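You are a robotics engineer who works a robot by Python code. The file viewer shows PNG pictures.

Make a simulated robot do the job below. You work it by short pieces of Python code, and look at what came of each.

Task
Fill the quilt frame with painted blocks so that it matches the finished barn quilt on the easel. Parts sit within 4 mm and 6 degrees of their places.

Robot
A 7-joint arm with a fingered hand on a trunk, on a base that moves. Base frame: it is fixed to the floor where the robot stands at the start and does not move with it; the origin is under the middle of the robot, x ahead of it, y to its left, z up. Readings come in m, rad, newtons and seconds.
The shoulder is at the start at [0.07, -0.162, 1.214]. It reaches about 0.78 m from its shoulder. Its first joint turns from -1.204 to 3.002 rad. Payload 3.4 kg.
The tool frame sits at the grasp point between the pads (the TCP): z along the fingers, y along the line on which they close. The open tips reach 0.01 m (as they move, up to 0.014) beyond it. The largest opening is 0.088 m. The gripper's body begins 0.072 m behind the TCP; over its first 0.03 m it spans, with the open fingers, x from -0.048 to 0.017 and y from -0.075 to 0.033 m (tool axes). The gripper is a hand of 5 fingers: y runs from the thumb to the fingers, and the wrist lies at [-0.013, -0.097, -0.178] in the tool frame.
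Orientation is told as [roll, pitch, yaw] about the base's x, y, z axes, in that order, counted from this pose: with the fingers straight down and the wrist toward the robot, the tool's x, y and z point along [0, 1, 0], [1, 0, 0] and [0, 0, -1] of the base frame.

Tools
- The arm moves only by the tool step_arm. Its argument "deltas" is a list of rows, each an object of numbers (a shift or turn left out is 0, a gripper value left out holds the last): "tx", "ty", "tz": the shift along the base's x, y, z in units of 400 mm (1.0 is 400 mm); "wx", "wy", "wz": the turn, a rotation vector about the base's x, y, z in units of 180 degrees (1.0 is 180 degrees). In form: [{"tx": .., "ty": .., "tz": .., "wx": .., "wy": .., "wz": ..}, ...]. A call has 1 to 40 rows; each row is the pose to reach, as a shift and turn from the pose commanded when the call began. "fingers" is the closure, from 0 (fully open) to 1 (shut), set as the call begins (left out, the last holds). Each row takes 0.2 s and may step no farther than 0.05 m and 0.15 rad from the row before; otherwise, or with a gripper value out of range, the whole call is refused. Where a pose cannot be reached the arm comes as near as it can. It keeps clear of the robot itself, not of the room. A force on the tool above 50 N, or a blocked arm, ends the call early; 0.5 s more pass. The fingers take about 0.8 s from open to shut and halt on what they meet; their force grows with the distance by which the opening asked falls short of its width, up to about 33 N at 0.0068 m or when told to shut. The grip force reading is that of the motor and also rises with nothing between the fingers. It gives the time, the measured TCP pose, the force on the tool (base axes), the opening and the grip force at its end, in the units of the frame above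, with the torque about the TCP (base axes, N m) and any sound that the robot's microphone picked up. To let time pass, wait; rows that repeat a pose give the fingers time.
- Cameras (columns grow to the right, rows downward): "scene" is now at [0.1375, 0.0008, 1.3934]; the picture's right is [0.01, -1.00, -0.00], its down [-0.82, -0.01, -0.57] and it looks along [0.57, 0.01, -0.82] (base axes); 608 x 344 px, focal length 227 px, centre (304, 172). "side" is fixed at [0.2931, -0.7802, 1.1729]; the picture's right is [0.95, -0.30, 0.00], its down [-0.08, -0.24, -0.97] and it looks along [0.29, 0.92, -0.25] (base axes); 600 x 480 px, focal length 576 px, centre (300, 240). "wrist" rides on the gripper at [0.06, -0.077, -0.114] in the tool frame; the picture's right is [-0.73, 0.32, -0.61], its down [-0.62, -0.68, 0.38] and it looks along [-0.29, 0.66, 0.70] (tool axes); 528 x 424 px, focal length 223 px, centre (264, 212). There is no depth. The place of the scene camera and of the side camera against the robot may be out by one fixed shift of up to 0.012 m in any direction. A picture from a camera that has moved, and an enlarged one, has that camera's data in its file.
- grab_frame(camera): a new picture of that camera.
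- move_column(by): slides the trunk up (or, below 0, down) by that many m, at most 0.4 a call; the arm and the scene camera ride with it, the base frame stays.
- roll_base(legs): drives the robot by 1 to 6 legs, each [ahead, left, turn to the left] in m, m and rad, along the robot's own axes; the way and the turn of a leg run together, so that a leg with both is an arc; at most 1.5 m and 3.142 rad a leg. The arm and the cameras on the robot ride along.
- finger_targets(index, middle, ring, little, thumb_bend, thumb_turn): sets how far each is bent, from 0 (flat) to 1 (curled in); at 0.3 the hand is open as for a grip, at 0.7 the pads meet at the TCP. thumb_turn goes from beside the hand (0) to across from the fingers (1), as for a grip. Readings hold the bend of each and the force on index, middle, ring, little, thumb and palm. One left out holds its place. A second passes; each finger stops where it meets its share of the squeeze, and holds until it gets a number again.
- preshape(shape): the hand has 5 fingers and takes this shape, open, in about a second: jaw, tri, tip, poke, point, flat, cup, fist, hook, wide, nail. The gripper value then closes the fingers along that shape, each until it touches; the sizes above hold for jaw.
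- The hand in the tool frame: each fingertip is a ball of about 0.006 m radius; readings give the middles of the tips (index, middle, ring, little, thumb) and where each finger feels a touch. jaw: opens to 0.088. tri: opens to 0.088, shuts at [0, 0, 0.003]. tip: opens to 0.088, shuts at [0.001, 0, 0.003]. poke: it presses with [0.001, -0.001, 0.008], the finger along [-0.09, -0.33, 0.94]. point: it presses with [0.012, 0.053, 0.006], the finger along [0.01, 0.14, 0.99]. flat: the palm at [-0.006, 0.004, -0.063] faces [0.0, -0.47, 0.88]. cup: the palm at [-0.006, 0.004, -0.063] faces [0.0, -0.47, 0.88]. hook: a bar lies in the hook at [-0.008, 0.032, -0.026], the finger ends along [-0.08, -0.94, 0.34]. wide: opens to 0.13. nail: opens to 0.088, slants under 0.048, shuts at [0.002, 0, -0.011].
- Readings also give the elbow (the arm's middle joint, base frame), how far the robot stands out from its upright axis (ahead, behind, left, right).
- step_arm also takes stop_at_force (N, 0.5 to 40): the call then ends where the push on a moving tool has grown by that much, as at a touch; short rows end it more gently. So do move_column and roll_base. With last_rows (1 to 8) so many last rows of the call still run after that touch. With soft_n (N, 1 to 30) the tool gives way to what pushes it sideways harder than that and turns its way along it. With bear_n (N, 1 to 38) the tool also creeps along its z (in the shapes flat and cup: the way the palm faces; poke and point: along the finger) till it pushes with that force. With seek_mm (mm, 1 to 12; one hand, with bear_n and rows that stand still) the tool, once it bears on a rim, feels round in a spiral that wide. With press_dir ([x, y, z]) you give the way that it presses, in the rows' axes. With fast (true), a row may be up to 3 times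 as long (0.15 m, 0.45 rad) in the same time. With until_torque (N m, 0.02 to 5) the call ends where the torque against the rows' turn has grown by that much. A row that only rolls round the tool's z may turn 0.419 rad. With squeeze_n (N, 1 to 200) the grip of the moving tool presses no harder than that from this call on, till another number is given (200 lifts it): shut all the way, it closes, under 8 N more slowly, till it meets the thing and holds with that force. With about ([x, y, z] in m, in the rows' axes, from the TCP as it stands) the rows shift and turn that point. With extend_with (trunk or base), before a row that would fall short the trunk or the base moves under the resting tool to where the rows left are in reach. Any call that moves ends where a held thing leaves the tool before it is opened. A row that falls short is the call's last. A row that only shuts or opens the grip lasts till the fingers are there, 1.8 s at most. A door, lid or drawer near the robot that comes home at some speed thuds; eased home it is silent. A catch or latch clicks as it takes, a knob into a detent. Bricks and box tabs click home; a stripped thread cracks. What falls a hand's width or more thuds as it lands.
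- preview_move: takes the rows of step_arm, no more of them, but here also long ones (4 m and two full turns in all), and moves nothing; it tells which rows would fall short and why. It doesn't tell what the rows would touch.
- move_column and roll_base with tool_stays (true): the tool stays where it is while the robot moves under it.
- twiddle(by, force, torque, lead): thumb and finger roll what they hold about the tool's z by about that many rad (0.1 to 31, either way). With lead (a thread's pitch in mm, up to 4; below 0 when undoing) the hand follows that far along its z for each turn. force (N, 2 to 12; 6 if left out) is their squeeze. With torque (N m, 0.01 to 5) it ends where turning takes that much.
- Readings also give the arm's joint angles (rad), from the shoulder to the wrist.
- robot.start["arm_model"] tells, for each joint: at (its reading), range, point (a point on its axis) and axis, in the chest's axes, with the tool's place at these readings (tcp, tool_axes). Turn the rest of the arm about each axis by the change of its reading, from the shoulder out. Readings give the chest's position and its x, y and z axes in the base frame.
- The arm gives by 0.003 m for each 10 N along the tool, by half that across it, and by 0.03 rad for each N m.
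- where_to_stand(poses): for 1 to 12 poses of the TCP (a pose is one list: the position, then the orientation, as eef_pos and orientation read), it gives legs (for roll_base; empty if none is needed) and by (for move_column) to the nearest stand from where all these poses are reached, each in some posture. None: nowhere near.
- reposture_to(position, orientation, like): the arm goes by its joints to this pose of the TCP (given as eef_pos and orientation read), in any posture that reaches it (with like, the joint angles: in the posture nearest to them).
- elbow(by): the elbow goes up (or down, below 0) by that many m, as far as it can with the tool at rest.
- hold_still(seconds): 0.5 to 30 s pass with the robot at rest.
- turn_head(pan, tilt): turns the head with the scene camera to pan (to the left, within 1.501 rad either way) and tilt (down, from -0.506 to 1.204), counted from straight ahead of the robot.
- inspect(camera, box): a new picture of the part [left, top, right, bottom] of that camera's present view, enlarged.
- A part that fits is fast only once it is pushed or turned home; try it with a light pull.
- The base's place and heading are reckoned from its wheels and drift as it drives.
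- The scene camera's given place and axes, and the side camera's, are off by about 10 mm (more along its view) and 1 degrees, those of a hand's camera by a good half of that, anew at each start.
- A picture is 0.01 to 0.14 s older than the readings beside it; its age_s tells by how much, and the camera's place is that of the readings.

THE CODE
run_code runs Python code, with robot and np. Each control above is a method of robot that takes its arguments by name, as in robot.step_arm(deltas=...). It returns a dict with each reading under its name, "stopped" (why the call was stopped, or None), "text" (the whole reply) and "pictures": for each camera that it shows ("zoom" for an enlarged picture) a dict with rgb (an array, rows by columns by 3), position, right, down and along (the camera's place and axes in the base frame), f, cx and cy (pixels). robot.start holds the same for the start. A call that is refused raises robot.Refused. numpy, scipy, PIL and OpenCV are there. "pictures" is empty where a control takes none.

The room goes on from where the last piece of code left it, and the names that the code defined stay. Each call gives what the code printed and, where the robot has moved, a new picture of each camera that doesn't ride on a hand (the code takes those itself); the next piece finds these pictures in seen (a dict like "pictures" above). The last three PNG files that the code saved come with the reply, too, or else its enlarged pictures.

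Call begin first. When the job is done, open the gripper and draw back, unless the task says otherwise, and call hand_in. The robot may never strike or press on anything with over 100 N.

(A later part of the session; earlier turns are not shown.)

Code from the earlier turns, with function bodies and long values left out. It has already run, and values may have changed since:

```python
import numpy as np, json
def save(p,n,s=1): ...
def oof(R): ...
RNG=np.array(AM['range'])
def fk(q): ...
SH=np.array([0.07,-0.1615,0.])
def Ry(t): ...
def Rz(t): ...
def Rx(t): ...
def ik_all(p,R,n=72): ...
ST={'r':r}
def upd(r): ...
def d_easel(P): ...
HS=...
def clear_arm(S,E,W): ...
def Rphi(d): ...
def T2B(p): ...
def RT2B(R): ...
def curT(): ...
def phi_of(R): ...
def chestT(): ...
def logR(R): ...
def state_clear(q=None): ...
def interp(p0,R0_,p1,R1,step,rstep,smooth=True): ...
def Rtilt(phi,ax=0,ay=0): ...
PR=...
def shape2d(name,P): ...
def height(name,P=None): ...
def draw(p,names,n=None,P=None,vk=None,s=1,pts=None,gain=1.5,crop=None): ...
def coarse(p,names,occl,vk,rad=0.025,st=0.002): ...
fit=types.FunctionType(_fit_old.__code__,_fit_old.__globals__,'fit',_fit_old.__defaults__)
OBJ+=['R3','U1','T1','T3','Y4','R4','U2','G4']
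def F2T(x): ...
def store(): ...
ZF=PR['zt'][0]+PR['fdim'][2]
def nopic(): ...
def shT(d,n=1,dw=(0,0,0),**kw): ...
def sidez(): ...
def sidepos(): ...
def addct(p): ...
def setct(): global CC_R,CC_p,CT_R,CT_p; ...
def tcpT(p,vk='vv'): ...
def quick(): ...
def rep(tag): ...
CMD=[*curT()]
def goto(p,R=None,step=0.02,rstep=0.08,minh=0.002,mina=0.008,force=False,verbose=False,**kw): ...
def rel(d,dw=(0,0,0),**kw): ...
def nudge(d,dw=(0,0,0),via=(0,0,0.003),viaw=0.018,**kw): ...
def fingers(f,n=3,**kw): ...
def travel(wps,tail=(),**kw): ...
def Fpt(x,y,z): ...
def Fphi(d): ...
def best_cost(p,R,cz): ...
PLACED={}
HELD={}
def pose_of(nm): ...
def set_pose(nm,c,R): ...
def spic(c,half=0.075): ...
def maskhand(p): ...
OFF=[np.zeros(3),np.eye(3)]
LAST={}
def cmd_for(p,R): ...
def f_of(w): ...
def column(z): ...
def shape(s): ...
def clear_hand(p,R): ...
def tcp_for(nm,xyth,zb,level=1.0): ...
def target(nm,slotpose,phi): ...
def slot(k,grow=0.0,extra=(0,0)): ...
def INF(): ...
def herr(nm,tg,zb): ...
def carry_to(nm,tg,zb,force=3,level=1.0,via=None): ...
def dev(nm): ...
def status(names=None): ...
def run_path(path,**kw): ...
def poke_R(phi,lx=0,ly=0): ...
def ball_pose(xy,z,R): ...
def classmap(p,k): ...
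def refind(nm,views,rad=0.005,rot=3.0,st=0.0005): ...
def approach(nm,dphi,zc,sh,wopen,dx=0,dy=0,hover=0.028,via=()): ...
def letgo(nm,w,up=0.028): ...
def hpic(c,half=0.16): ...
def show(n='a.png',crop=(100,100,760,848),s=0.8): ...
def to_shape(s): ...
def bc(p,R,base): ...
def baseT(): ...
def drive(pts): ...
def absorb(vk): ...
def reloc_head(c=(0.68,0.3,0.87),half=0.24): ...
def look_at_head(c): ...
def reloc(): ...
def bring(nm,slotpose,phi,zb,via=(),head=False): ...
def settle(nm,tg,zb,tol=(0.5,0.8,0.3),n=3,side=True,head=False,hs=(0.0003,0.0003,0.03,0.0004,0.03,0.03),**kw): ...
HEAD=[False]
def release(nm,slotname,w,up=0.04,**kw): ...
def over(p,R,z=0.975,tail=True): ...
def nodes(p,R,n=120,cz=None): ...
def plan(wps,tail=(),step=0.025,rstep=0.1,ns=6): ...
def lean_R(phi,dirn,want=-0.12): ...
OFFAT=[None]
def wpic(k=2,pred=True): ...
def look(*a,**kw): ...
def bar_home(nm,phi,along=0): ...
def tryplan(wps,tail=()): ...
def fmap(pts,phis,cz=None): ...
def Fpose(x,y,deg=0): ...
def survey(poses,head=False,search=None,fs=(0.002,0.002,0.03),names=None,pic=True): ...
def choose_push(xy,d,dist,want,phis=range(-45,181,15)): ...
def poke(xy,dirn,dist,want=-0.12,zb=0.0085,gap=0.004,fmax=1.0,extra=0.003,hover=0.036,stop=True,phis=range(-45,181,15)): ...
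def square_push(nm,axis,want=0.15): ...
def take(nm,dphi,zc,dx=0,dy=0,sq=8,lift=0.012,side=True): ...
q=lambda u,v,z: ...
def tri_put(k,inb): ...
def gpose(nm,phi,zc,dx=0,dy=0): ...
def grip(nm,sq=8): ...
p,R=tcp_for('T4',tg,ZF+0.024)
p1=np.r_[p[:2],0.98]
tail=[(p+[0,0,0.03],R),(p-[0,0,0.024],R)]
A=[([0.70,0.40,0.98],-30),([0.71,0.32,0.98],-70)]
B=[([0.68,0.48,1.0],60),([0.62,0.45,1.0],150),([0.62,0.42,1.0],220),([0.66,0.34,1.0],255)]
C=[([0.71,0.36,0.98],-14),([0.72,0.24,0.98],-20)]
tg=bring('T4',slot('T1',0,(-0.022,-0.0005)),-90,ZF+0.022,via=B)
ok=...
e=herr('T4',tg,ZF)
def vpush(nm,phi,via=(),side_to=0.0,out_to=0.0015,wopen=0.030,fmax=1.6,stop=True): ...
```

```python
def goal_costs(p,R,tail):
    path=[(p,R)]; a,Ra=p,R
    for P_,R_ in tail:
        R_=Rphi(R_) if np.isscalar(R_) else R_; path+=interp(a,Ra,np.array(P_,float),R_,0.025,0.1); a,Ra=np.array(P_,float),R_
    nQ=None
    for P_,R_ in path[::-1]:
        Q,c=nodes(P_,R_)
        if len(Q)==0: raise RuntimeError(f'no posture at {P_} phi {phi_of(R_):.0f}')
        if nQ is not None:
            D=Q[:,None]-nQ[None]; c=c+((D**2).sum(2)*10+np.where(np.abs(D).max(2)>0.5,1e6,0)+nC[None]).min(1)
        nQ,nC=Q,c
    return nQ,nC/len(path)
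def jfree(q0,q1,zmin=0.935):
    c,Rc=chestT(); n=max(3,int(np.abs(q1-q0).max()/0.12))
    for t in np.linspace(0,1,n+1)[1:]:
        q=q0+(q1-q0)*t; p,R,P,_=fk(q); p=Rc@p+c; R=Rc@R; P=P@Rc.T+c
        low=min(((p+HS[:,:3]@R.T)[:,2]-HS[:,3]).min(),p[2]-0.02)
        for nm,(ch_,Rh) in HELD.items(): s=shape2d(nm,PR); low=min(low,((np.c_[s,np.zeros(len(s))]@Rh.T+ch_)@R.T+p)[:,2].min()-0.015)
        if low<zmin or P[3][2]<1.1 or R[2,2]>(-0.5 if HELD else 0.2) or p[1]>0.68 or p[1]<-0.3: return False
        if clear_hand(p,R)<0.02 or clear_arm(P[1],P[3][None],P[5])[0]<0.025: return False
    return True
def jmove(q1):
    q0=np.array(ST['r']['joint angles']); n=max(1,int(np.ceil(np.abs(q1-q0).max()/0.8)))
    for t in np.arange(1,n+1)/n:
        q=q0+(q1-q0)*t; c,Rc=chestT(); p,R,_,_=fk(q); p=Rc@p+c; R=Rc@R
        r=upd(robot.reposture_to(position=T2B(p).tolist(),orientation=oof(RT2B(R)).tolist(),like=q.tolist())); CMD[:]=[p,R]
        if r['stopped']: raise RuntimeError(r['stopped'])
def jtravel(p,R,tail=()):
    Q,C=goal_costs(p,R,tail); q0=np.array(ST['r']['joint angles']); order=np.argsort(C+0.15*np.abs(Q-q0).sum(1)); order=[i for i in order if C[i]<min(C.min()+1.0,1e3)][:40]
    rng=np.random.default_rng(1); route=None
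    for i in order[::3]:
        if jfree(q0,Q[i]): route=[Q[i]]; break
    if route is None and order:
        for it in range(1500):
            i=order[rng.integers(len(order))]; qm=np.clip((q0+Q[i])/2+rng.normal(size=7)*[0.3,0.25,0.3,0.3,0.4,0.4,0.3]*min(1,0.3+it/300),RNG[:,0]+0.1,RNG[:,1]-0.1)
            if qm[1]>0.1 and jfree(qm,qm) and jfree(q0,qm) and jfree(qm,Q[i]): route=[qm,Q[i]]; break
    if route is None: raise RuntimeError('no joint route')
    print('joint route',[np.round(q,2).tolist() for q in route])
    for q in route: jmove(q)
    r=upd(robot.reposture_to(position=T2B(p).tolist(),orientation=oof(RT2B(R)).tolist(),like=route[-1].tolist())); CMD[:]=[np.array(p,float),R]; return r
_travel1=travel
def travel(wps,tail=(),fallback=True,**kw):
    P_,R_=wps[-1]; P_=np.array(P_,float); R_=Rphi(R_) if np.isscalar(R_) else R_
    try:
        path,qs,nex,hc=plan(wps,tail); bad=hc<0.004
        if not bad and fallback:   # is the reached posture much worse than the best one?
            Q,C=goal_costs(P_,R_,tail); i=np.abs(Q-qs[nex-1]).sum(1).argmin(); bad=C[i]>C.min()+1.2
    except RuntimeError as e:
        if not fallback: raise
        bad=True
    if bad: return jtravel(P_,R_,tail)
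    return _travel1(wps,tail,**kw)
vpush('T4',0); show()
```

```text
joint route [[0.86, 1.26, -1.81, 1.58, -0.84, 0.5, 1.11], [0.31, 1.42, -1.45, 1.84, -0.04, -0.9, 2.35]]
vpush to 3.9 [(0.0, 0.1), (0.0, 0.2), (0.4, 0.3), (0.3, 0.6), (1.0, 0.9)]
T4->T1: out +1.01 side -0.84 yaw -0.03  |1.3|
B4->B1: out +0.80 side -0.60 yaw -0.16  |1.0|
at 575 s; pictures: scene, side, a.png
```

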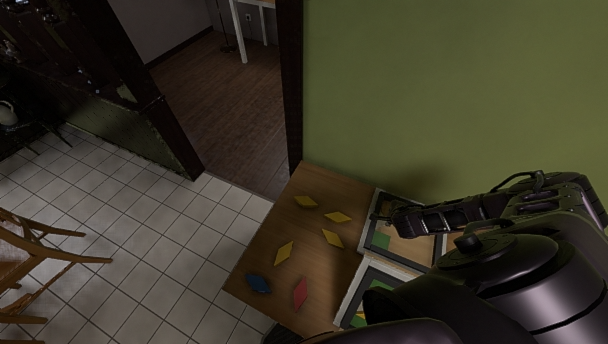

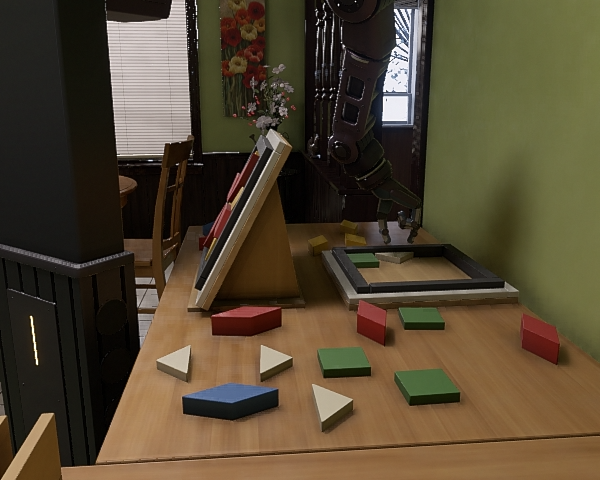

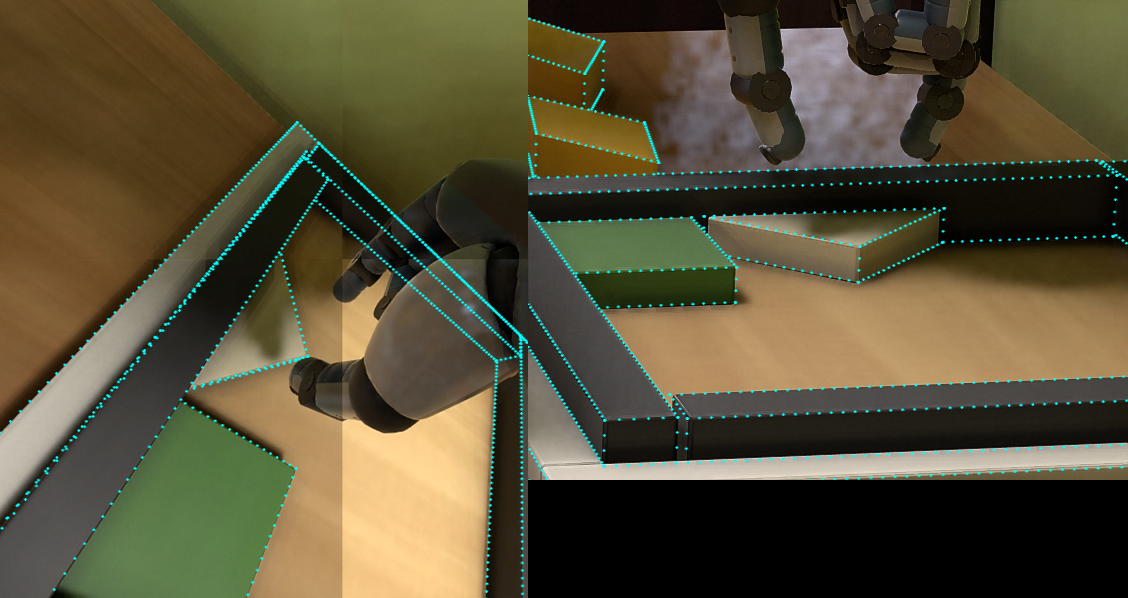

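```python
items={}
for k in ('G1','G2','G3'):
    for d in (0,90): items[f'{k}/{d}']=gpose(k,np.degrees(PR[k][2])+d,0.0085)
for k in ('T1','T2','T3'): items[k]=gpose(k,np.degrees(PR[k][2]),0.0085)
items['>G0']=(Fpt(0.066,0.04,0.013),Fphi(90)); items['>G3']=(Fpt(0.066,-0.045,0.013),Fphi(90)); items['>G2']=(Fpt(-0.066,-0.045,0.013),Fphi(90))
for k,inb in ((0,0.07),(0,0.09),(0,0.11),(2,0.04),(2,0.055),(3,0.022)): items[f'>T{k}/{inb}']=tri_put(k,inb)
items['v0']=(Fpt(0.072,0,0.012),Fphi(90)); items['v2']=(Fpt(-0.072,0,0.012),Fphi(90)); items['v3']=(Fpt(0,-0.072,0.012),Fphi(0))
for base in [(0.27,0.19,0,1.36),(0.28,0.26,0,1.36),(0.26,0.22,0.3,1.36),(0.26,0.27,0.3,1.38),(0.235,0.2,0.55,1.37),(0.235,0.25,0.55,1.37)]:
    print(np.round(base,2),{k:bc(p,R,base) for k,(p,R) in items.items()})
```

```text
[0.27 0.19 0.   1.36] {'G1/0': 0.7, 'G1/90': 0.0, 'G2/0': 0.0, 'G2/90': 0.0, 'G3/0': 0.0, 'G3/90': 0.0, 'T1': 0.0, 'T2': 0.0, 'T3': 0.0, '>G0': 0.8, '>G3': 0.9, '>G2': 0.0, '>T0/0.07': 9, '>T0/0.09': 9, '>T0/0.11': 2.4, '>T2/0.04': 2.1, '>T2/0.055': 1.1, '>T3/0.022': 0.0, 'v0': 1.1, 'v2': 0.0, 'v3': 0.1}
[0.28 0.26 0.   1.36] {'G1/0': 0.7, 'G1/90': 0.0, 'G2/0': 0.0, 'G2/90': 0.2, 'G3/0': 0.0, 'G3/90': 0.0, 'T1': 0.0, 'T2': 0.0, 'T3': 0.0, '>G0': 0.8, '>G3': 0.9, '>G2': 0.0, '>T0/0.07': 9, '>T0/0.09': 2.1, '>T0/0.11': 0.8, '>T2/0.04': 1.9, '>T2/0.055': 0.9, '>T3/0.022': 0.0, 'v0': 1.1, 'v2': 0.0, 'v3': 0.1}
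[0.26 0.22 0.3  1.36] {'G1/0': 0.7, 'G1/90': 0.0, 'G2/0': 0.0, 'G2/90': 0.0, 'G3/0': 0.0, 'G3/90': 0.0, 'T1': 0.0, 'T2': 0.0, 'T3': 0.0, '>G0': 0.8, '>G3': 0.9, '>G2': 0.0, '>T0/0.07': 9, '>T0/0.09': 1.3, '>T0/0.11': 0.4, '>T2/0.04': 2.4, '>T2/0.055': 1.3, '>T3/0.022': 0.0, 'v0': 1.1, 'v2': 0.0, 'v3': 0.1}
[0.26 0.27 0.3  1.38] {'G1/0': 0.7, 'G1/90': 0.0, 'G2/0': 0.0, 'G2/90': 9, 'G3/0': 0.0, 'G3/90': 0.0, 'T1': 0.0, 'T2': 0.0, 'T3': 0.0, '>G0': 0.8, '>G3': 0.9, '>G2': 0.0, '>T0/0.07': 9, '>T0/0.09': 1.3, '>T0/0.11': 0.4, '>T2/0.04': 1.7, '>T2/0.055': 0.8, '>T3/0.022': 0.0, 'v0': 1.1, 'v2': 0.0, 'v3': 0.0}
[0.24 0.2  0.55 1.37] {'G1/0': 0.7, 'G1/90': 0.0, 'G2/0': 0.0, 'G2/90': 0.0, 'G3/0': 0.0, 'G3/90': 0.0, 'T1': 0.3, 'T2': 0.0, 'T3': 0.0, '>G0': 0.8, '>G3': 0.9, '>G2': 0.0, '>T0/0.07': 9, '>T0/0.09': 1.1, '>T0/0.11': 0.3, '>T2/0.04': 2.2, '>T2/0.055': 1.2, '>T3/0.022': 0.0, 'v0': 1.1, 'v2': 0.0, 'v3': 0.0}
[0.24 0.25 0.55 1.37] {'G1/0': 0.7, 'G1/90': 0.0, 'G2/0': 0.0, 'G2/90': 9, 'G3/0': 0.0, 'G3/90': 0.0, 'T1': 0.3, 'T2': 0.0, 'T3': 0.0, '>G0': 0.8, '>G3': 0.9, '>G2': 0.0, '>T0/0.07': 9, '>T0/0.09': 1.1, '>T0/0.11': 0.2, '>T2/0.04': 1.7, '>T2/0.055': 0.8, '>T3/0.022': 0.0, 'v0': 1.1, 'v2': 0.0, 'v3': 0.0}
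at 575 s; pictures: none, as the robot has not moved
```

```python
def reloc():
    OFFAT[0]=None
    p=wpic(pred=False); nm=[k for k in OBJ if k not in HELD]; b=coarse(p,nm,OBJ,None,0.024,0.002); PR['vv']=np.array([-b[1],-b[2],0,0,0,0.])
    res=fit([(p,'vv')],nm,{'vv':None},occl=OBJ,rngs=(12,8,5,3,2),prior={'vv':(0,[0.02,0.02,0.002,0.002,0.002,0.03])}); print(np.round(b,3),PR['vv']*1000)
    im=draw(p,OBJ,vk='vv',crop=(0,0,760,848),s=0.7); absorb('vv'); return im
def recentre(V):
    PR['vv']=np.mean([PR[vk] for p,vk in V if p['cam']=='wrist'],0); PR['vv'][5]*=0.5; absorb('vv')
goto(np.r_[CMD[0][:2],0.985]); travel([([0.66,0.46,1.2],80)])
drive([(0.176,0.312,0.3),(0.255,0.225,0.3)])
upd(robot.turn_head(pan=-0.3,tilt=0.95)); column(1.40); print(CMD[0],phi_of(CMD[1]))
shape('tri'); travel([([0.69,0.12,1.06],Rtilt(50,15,10))]); im=reloc(); save(im,'b.png')
V=survey([([0.70,0.22,1.04],Rtilt(85,18,0)),([0.74,0.14,1.03],Rtilt(20,15,10))],head=True); recentre(V); print(baseT())
```

```text
3 legs; at [0.66   0.4602 1.2006] phi 80.0 err [-0.  -0.2 -0.6] q [0.014, 1.241, -0.051, 2.128, 1.236, -1.07, 0.056] clr [0.151 0.16 ] chz 1.4511
base [0.1753 0.3114 0.3034] None False
base [0.2549 0.2287 0.3044] None False
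[0.7397 0.0761 1.1487] 45.687277482024086
1 legs; at [0.6916 0.12   1.06  ] phi 49.9 err [-1.6 -0.   0. ] q [0.394, 1.154, -0.682, 2.018, 1.223, -1.121, 0.159] clr [0.11  0.124] chz 1.3997
fit: n 834 good 815 inl 749 rms 0.44
[0.486 0.    0.002] [ 0.1833 -2.835  -1.1808  1.4216  0.7724 -7.8719]
fit: n 3610 good 3567 inl 3236 rms 0.44
frame moved [ 0.13 -0.02 -0.07] views [[-0.9, -0.7, 1.2], [-0.2, 0.2, -0.8], [-0.6, -1.0, 0.9]]
B2->B2: out +0.92 side -0.06 yaw -0.03  |0.9|
B1->B3: out +0.83 side +0.50 yaw +0.07  |1.0|
B3->B0: out +0.39 side -1.08 yaw +0.02  |1.1|
B4->B1: out +0.63 side -0.34 yaw +0.00  |0.7|
G4->G1: out +1.47 side +1.73 yaw +0.11  |2.3|
T4->T1: out +1.36 side -0.54 yaw +0.12  |1.5|
{'F': [697, 800], 'B2': [376, 401], 'B1': [492, 507], 'B3': [314, 317], 'B4': [428, 457], 'G4': [199, 215], 'T4': [233, 271]}
[0.2547 0.2289 0.2966]
at 596 s; pictures: scene, side, b.png, a.png
```

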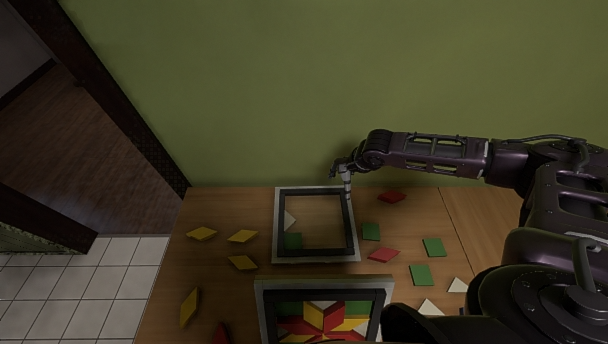

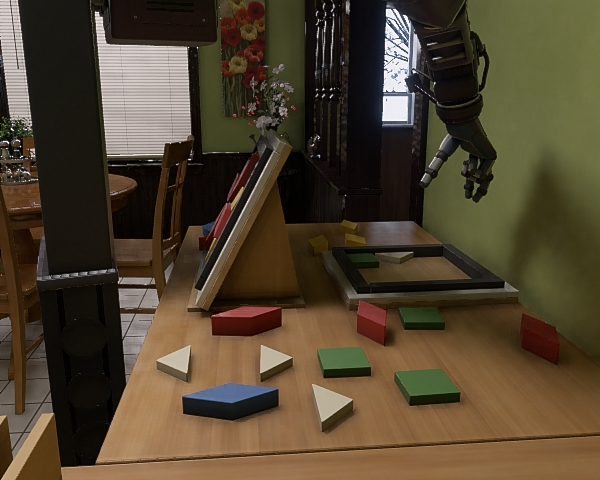

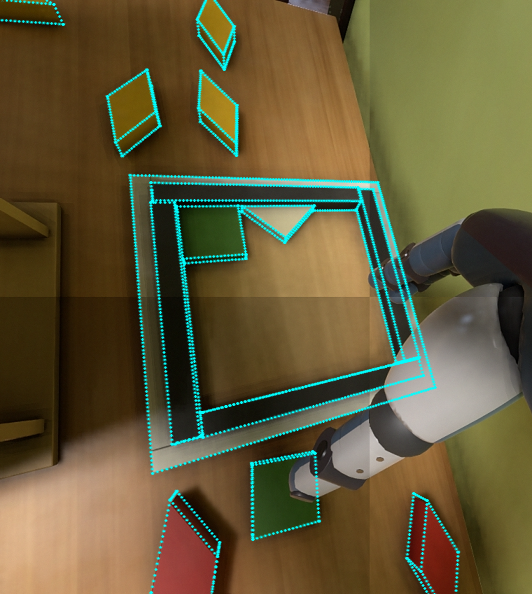

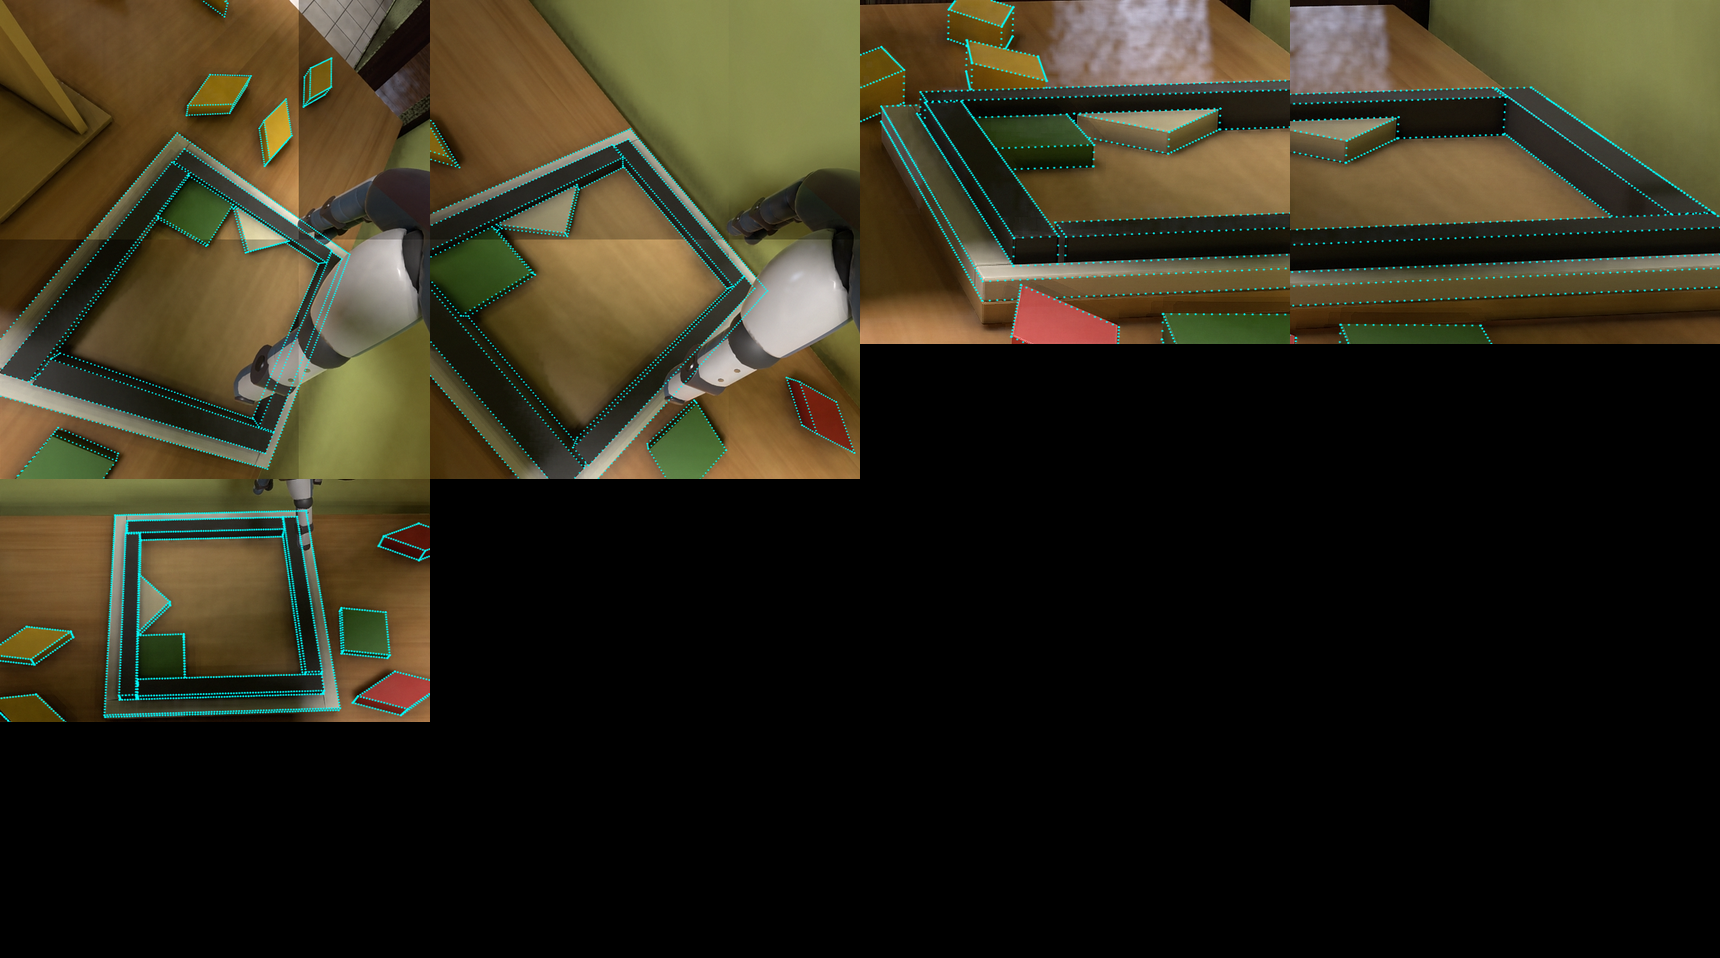

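```python
HEAD[0]=True; column(1.36)
def put_thin(nm,slotname,pose,phi,w,via=()):
    tg=bring(nm,pose,phi,ZF+0.023,via=via)
    assert not LAST['bad']
    ok=settle(nm,tg,ZF+0.0125 if nm[0]=='G' else ZF+0.009,tol=(0.9,1,0.9),n=2)
    if ok: ok=settle(nm,tg,ZF+0.002,n=1)
    e=herr(nm,tg,ZF)
    if e[2]<4 and max(abs(e[4:]))<3.5: release(nm,slotname,w)
    else: raise RuntimeError('not down')
approach('G3',90,0.0085,'tri',0.066); take('G3',90,0.0085); show('b.png')
put_thin('G3','G0',Fpose(0.067,0.039),90,0.061); show()
```

```text
look: off [1.  0.8 0.8] rot [ 0.03  0.17 -0.26] sd [0.16 0.1  0.14] inl [565 682] F [37, 45] | G3 d [0.17 0.11 0.08] [77, 79]
open 0.064 [[0.007, 0.0386, 0.0033], [-0.0082, 0.0383, 0.0035], [0.0005, -0.0388, 0.0026]] q [-0.639, 1.541, -0.627, 1.583, -0.105, 0.592, 0.461] clr [0.119 0.198]
STOPPED: stopped in row 1: the force on the tool changed by as much as was asked; the commanded pose now lies on the ro
table felt at step 1 [0.0, 0.0, 0.0, 0.1, 1.3, 0.1]
grip: opening 0.05 force 8.2 [4.2, 3.9, 0.0, 0.1, 9.7, 0.0] tips [[0.0069, 0.0291, 0.0029], [-0.0078, 0.0293, 0.0032], [0.0001, -0.0334, 0.0033]] F [-0.49, -0.02, 2.11]
look: off [0.6 0.8 1. ] rot [-0.08  0.32 -0.06] sd [0.18 0.09 0.12] inl [492 607] F [40, 42] | G3 d [ 0.24 -1.82  0.75] [50, 53]
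in hand [-0.4 -2.   6.9] yaw -89.44
look: off [0.6 0.7 0.5] rot [ 0.13 -0.16 -0.07] sd [0.16 0.1  0.12] inl [452 577] F [40, 44] | held G3 at [-0.2 -2.   6.8] slip [ 0.15 -0.03 -0.09] [-0.49  1.06  0.08] tilt [0.7  0.59] [113, 124]
lifted: opening 0.0502 [4.3, 4.0, 0.1, 0.1, 8.2, 0.1] ['touch: [[0.0071, 0.0247, 0.0034], [-0.0081, 0.0256, 0.003], -, -, [0.0008, -0.0301, 0.0035]]']
at [0.766  0.2483 0.9115] phi 91.1 q [0.67, 0.665, -1.002, 1.337, -1.688, 0.89, 2.129] clr [0.048 0.044] chz 1.353
look: off [-0.6 -1.5  0.3] rot [0.3  0.04 0.03] sd [0.08 0.09 0.09] inl [488 563] F [59, 59] | held G3 at [-0.  -1.9  7. ] slip [0.17 0.11 0.19] [-0.1   0.03 -0.05] tilt [0.39 0.08] [99, 119]
hover err [-0.77 -1.36  0.1   0.08  0.39  0.08]
  G3 z12.5 err [ 0.24  0.53 -0.4   0.2  -0.35  0.27] inhand [ 0.  -1.9  6.9] F [-0.6, 0.0, -0.9] ff [4.3 3.7 8. ] fit [108, 120] [53, 54]
  G3 z2.0 err [-0.28 -0.17  0.02 -0.44 -0.21 -0.11] inhand [ 0.  -1.9  6.9] F [0.8, -0.2, -0.5] ff [4.3 3.7 8.1] fit [108, 119] [12, 12]
open 0.0597 [0.1, 0.0, 0.0, 0.0, 0.0, 0.0] [0.0, 0.2, 0.1]
look: off [-0.6 -2.1 -0.8] rot [-0.15  0.03 -0.25] sd [0.07 0.08 0.09] inl [1394 1572] F [234, 280] | G3 d [-0.19 -0.43 -0.28] [196, 226]
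G3->G0: out -0.84 side -28.94 yaw -0.73  |29.0|
at 633 s; pictures: scene, side, b.png, a.png
```

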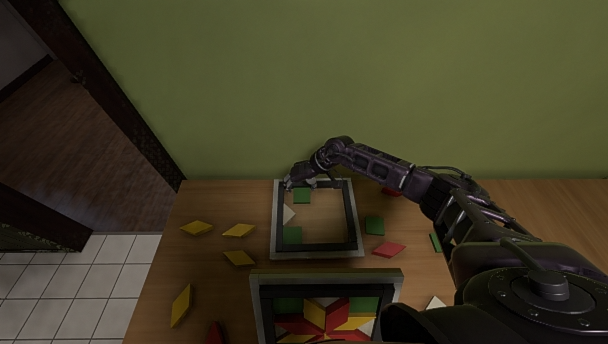

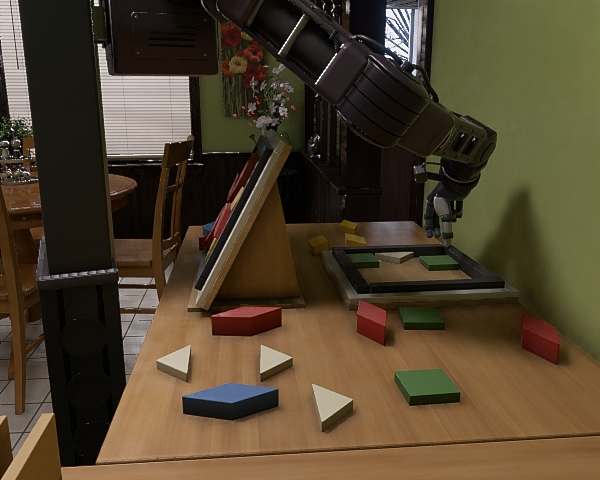

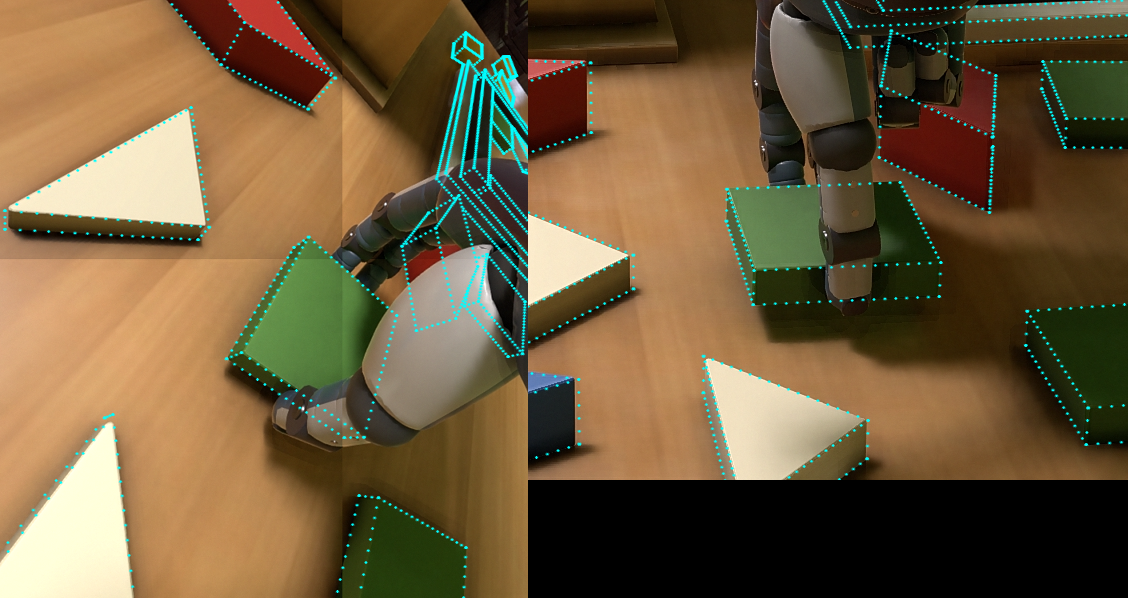

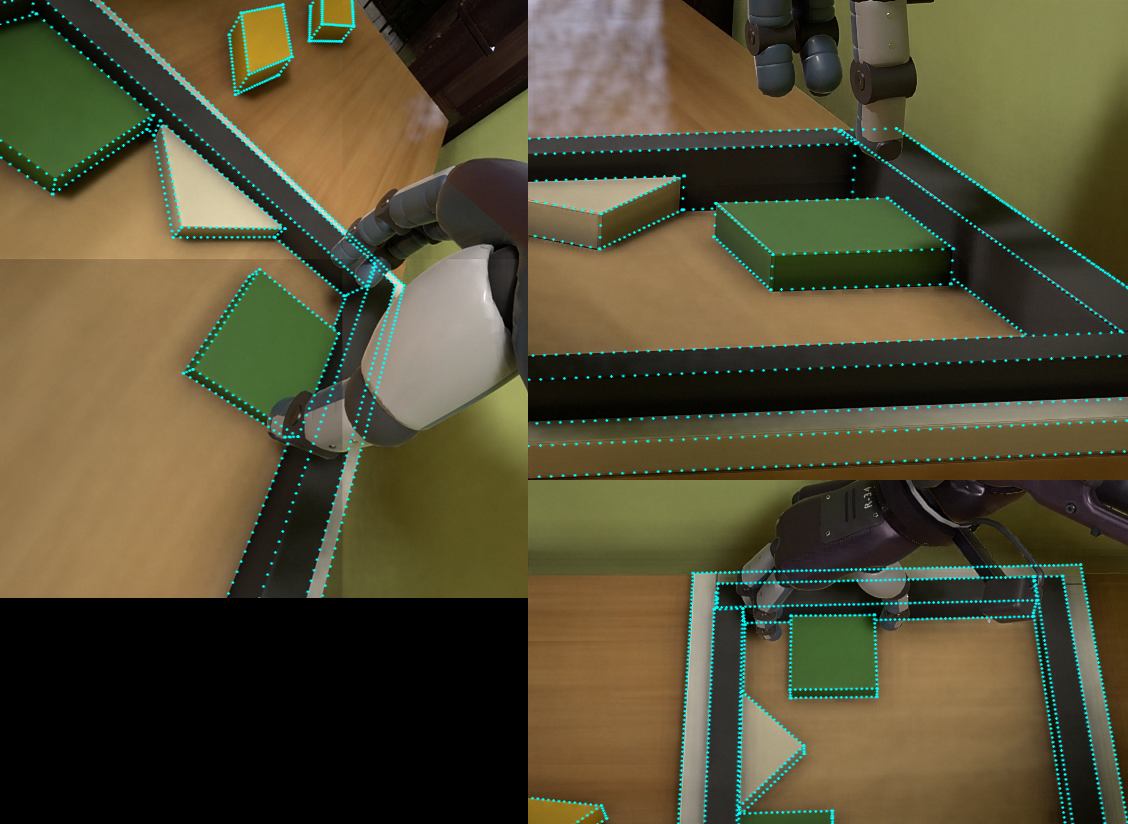

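```python
SEAT=0.0691
def gpose(nm,phi,zc,dx=0,dy=0):
    c,_=pose_of(nm); R=Rphi(phi); p=np.r_[c[:2],c[2]-height(nm)/2+zc+0.003]+R@[dx,dy,0]
    if nm[0]=='T': p=p+Rz(PR[nm][2])@[0.0036,0,0]
    if nm[0] in 'GT': R=R@Rx(np.radians(-0.3))@Ry(np.radians(-2 if ST['r']['shape']=='tri' else 0))
    return p,R
square_push('G3',0); square_push('G3',1)
if dev('G3')[0]<0.6: square_push('G3',0)
show()
```

```text
poke phi 77: went 3.8 of 2.6 mm [0.1, 0.1, 1.3]
G3->G0: out +1.26 side -29.07 yaw -0.06  |29.1|
B3->B0: out +0.33 side -1.34 yaw -0.05  |1.4|
B4->B1: out +0.58 side -0.34 yaw +0.06  |0.7|
poke phi 76: went 32.0 of 30.8 mm [0.4, 1.1, 2.0]
G3->G0: out +1.49 side +1.42 yaw +0.10  |2.1|
B3->B0: out +0.35 side -1.24 yaw -0.07  |1.3|
B4->B1: out +0.67 side -0.65 yaw +0.03  |0.9|
at 653 s; pictures: scene, side, a.png
```

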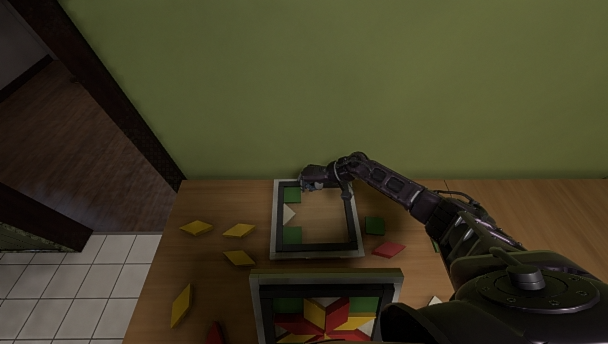

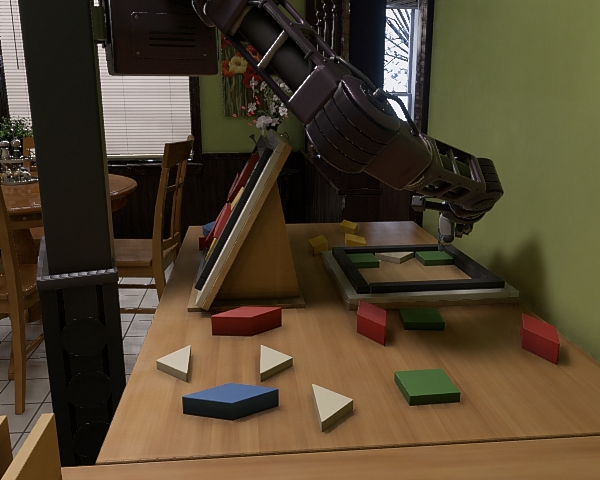

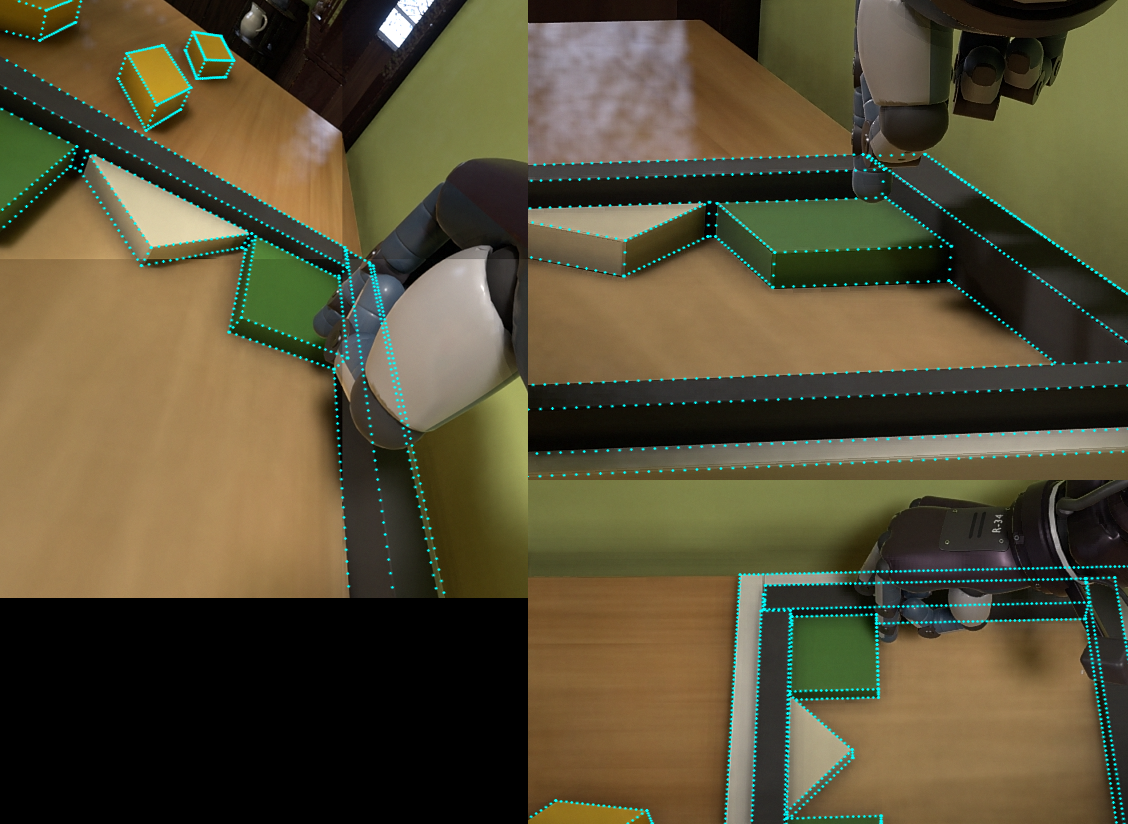

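```python
def nodes(p,R,n=120,cz=None):
    c,Rc=chestT()
    if cz is not None: c=c.copy(); c[2]=cz
    Q,EE,W=ik_all(Rc.T@(p-c),Rc.T@R,n)
    if len(Q)==0: return Q,np.zeros(0)
    E=EE@Rc.T+c; cl=clear_arm(Rc@SH+c,E,Rc@W+c); m=np.minimum(Q-RNG[:,0],RNG[:,1]-Q)
    Wt=Rc@W+c; t=np.linspace(0,0.6,5)[None,:,None]; ce=np.minimum((d_easel(E[:,None]*(1-t)+Wt*t)).min(1),(d_easel(E[:,None]*(1-t)+(Rc@SH+c)*t)).min(1))-0.06
    ok=(Q[:,1]>-0.15)&(cl>0.015)&(m.min(1)>0.03)&(Q[:,2]<0.3)&(E[:,2]>1.08)&(ce>0.025)
    cost=(np.clip(1-m/0.35,0,1)**2).sum(1)*2+np.clip(1-np.abs(Q[:,5])/0.45,0,1)**2*1.5+np.clip(1-cl/0.07,0,1)**2*3+np.clip((0.15-Q[:,1])/0.3,0,1)**2+np.clip(1-np.abs(Q[:,1]-np.pi/2)/0.4,0,1)**2*1.5+np.clip(1-ce/0.12,0,1)**2*3
    return Q[ok],cost[ok]
approach('G2',0,0.0085,'tri',0.066); take('G2',0,0.0085)
put_thin('G2','G3',Fpose(0.067,-0.044),90,0.061); show('b.png')
square_push('G2',0); square_push('G2',1); show()
```

```text
Traceback (most recent call last):
  File "code91", line 12, in <module>
    approach('G2',0,0.0085,'tri',0.066); take('G2',0,0.0085)
    ~~~~~~~~^^^^^^^^^^^^^^^^^^^^^^^^^^^
  File "code51", line 10, in approach
    if CMD[0][2]>0.96: travel(list(via)+[(np.r_[p[:2],0.975],R)],tail=[(p,R)],verbose=False)
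                       ~~~~~~^^^^^^^^^^^^^^^^^^^^^^^^^^^^^^^^^^^^^^^^^^^^^^^^^^^^^^^^^^^^^^^
  File "code86", line 52, in travel
    if bad: return jtravel(P_,R_,tail)
                   ~~~~~~~^^^^^^^^^^^^
  File "code86", line 38, in jtravel
    if route is None: raise RuntimeError('no joint route')
                      ^^^^^^^^^^^^^^^^^^^^^^^^^^^^^^^^^^^^
RuntimeError: no joint route
at 657 s; pictures: scene, side
```

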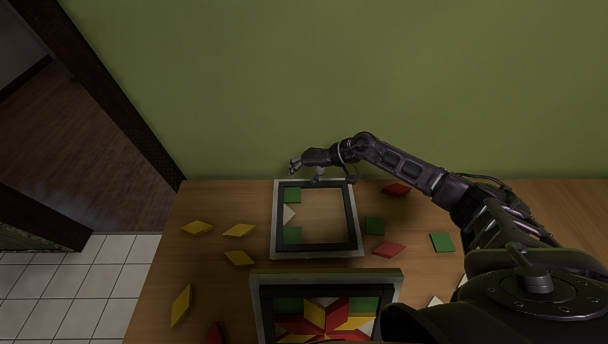

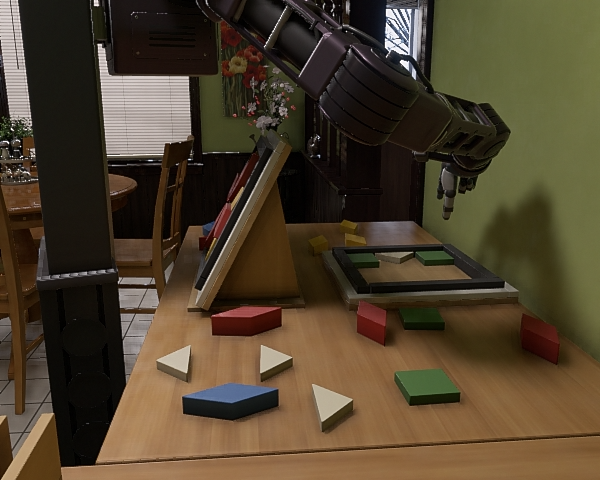

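```python
print(CMD[0],phi_of(CMD[1]),ST['r']['joint angles'],state_clear(),chestT()[0])
p,R=gpose('G2',np.degrees(PR['G2'][2]),0.0085); p1=np.r_[p[:2],0.975]
tryplan([(p1,R)],[(p,R)]); tryplan([([0.69,0.1,1.0],60),(p1,R)],[(p,R)])
Q,C=goal_costs(p1,R,[(p,R)]); i=np.argsort(C)[:60:10]; print(Q[i],C[i]); print([jfree(q,q) for q in Q[i]], jfree(np.array(ST['r']['joint angles']),np.array(ST['r']['joint angles'])))
p,R=gpose('G2',np.degrees(PR['G2'][2])+90,0.0085); tryplan([([0.69,0.1,1.0],80),(np.r_[p[:2],0.975],R)],[(p,R)])
```

```text
[0.7699 0.2407 0.985 ] 75.74861415917769 [0.555, 0.831, -0.827, 1.524, -1.386, 0.747, 2.208] (np.float64(0.041638367660900816), np.float64(0.05515672832989564)) [0.2574 0.2273 1.353 ]
no continuous path at 30/32 [ 0.6161 -0.1656  0.8907] phi 3
no continuous path at 31/33 [ 0.6161 -0.1656  0.8907] phi 3
[[-0.4104  1.8924 -1.0581  1.9631 -0.9473 -0.6348  2.8749]
 [ 0.7143  1.8523 -1.8702  1.9631 -0.6572 -0.3586  2.3303]
 [-1.0301  2.0984 -0.7591  1.9631  2.1746  0.9409  0.034 ]
 [ 1.0794  1.9025 -2.1177  1.9631 -0.3656 -0.2892  1.9466]
 [ 2.0647  2.3804 -2.3931  1.9631  0.9551 -0.6604  0.095 ]
 [ 1.8191  2.2018 -2.4103  1.9631  0.811  -0.4425  0.4328]] [166675.7558 166678.2319 166679.2346 166682.1412 166706.8899 166707.1268]
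[True, True, True, True, True, True] True
ok hand 0.053 q [-0.2734  1.689  -0.8142  1.3495 -0.1995  0.9627  0.6425] end [-0.0721  1.2593 -0.7503  0.9436 -0.6192  1.088   0.7328] maxjump 0.25 sum [1.4 1.4 1.  1.4 2.1 0.9 2. ]
at 657 s; pictures: none, as the robot has not moved
```

```python
approach('G2',90,0.0085,'tri',0.066,via=[([0.69,0.1,1.0],80)]); take('G2',90,0.0085)
put_thin('G2','G3',Fpose(0.067,-0.044),90,0.061); show('b.png')
square_push('G2',0); square_push('G2',1); show()
```

```text
look: off [-0.8  0.4 -0.3] rot [ 0.16  0.03 -0.26] sd [0.15 0.11 0.11] inl [538 641] F [49, 68] | G2 d [-0.01 -0.    0.04] [70, 78]
open 0.0645 [[0.0079, 0.0389, 0.0045], [-0.0071, 0.0379, 0.0034], [0.0001, -0.0394, 0.0022]] q [-0.169, 1.381, -0.726, 1.098, -0.524, 1.031, 0.747] clr [0.196 0.175]
grip: opening 0.0508 force 7.2 [3.5, 4.4, 0.1, 0.0, 7.7, 0.0] tips [[0.0065, 0.0321, 0.0039], [-0.0072, 0.032, 0.003], [-0.0005, -0.0318, 0.002]] F [0.15, -0.07, 0.01]
look: off [ 0.2 -0.5  0.8] rot [-0.11  0.03  0.01] sd [0.14 0.1  0.1 ] inl [526 618] F [48, 71] | G2 d [ 0.18  0.28 -0.5 ] [45, 56]
in hand [1.  1.2 7.1] yaw -90.77
look: off [ 0.4 -0.8 -0.1] rot [-0.15  0.03 -0.01] sd [0.14 0.1  0.1 ] inl [493 579] F [46, 69] | held G2 at [1.2 0.5 6.8] slip [ 0.2  -0.69 -0.33] [-0.19  0.99 -0.11] tilt [0.1 1. ] [108, 121]
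lifted: opening 0.0508 [3.4, 4.3, 0.0, 0.1, 7.7, 0.0] ['touch: [[0.0067, 0.0277, 0.0039], [-0.0068, 0.0272, 0.003], -, -, [0.0, -0.0274, 0.0025]]']
at [0.7723 0.164  0.9104] phi 92.0 q [0.745, 0.876, -1.189, 1.33, -1.37, 0.815, 1.89] clr [0.043 0.038] chz 1.3513
look: off [ 0.8 -0.8  0.7] rot [ 0.17 -0.03 -0.22] sd [0.07 0.04 0.06] inl [584 668] F [84, 93] | held G2 at [1.  0.4 7. ] slip [-0.22 -0.12  0.25] [ 0.02 -0.92  0.3 ] tilt [ 0.2  -0.95] [105, 127]
hover err [ 1.03 -0.91  0.5  -0.52  0.2  -0.95]
  G2 z12.5 err [-0.24 -0.08  0.07  0.46 -0.04  0.56] inhand [1.  0.4 7.1] F [-0.1, -0.3, 0.0] ff [2.8 4.4 7.3] fit [110, 125] [75, 87]
  G2 z2.0 err [-0.5  -0.15  0.36 -0.11 -0.47 -0.33] inhand [1.  0.4 6.8] F [-0.3, -0.5, -0.6] ff [2.8 4.4 7.3] fit [87, 95] [74, 81]
open 0.0609 [0.0, 0.1, 0.0, 0.0, 0.0, 0.0] [-0.3, 0.3, -0.5]
look: off [-0.5 -1.9  0.6] rot [ 0.25 -0.25 -0.24] sd [0.06 0.04 0.06] inl [1676 1860] F [318, 366] | G2 d [0.34 0.21 0.31] [172, 176]
G2->G3: out -23.42 side -0.52 yaw +0.19  |23.4|
poke phi 77: went 3.5 of 2.3 mm [0.1, 0.1, 1.7]
G2->G3: out -23.36 side +1.33 yaw -0.02  |23.4|
B1->B3: out +0.91 side +0.39 yaw +0.08  |1.0|
B3->B0: out +0.38 side -0.82 yaw -0.05  |0.9|
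poke phi 62: went 28.5 of 25.1 mm [0.1, 0.1, 0.0, 0.4, 1.7]
G2->G3: out +1.55 side +1.17 yaw +0.29  |1.9|
B1->B3: out +0.92 side +0.53 yaw +0.01  |1.1|
B3->B0: out +0.40 side -1.39 yaw -0.00  |1.5|
at 707 s; pictures: scene, side, b.png, a.png
```

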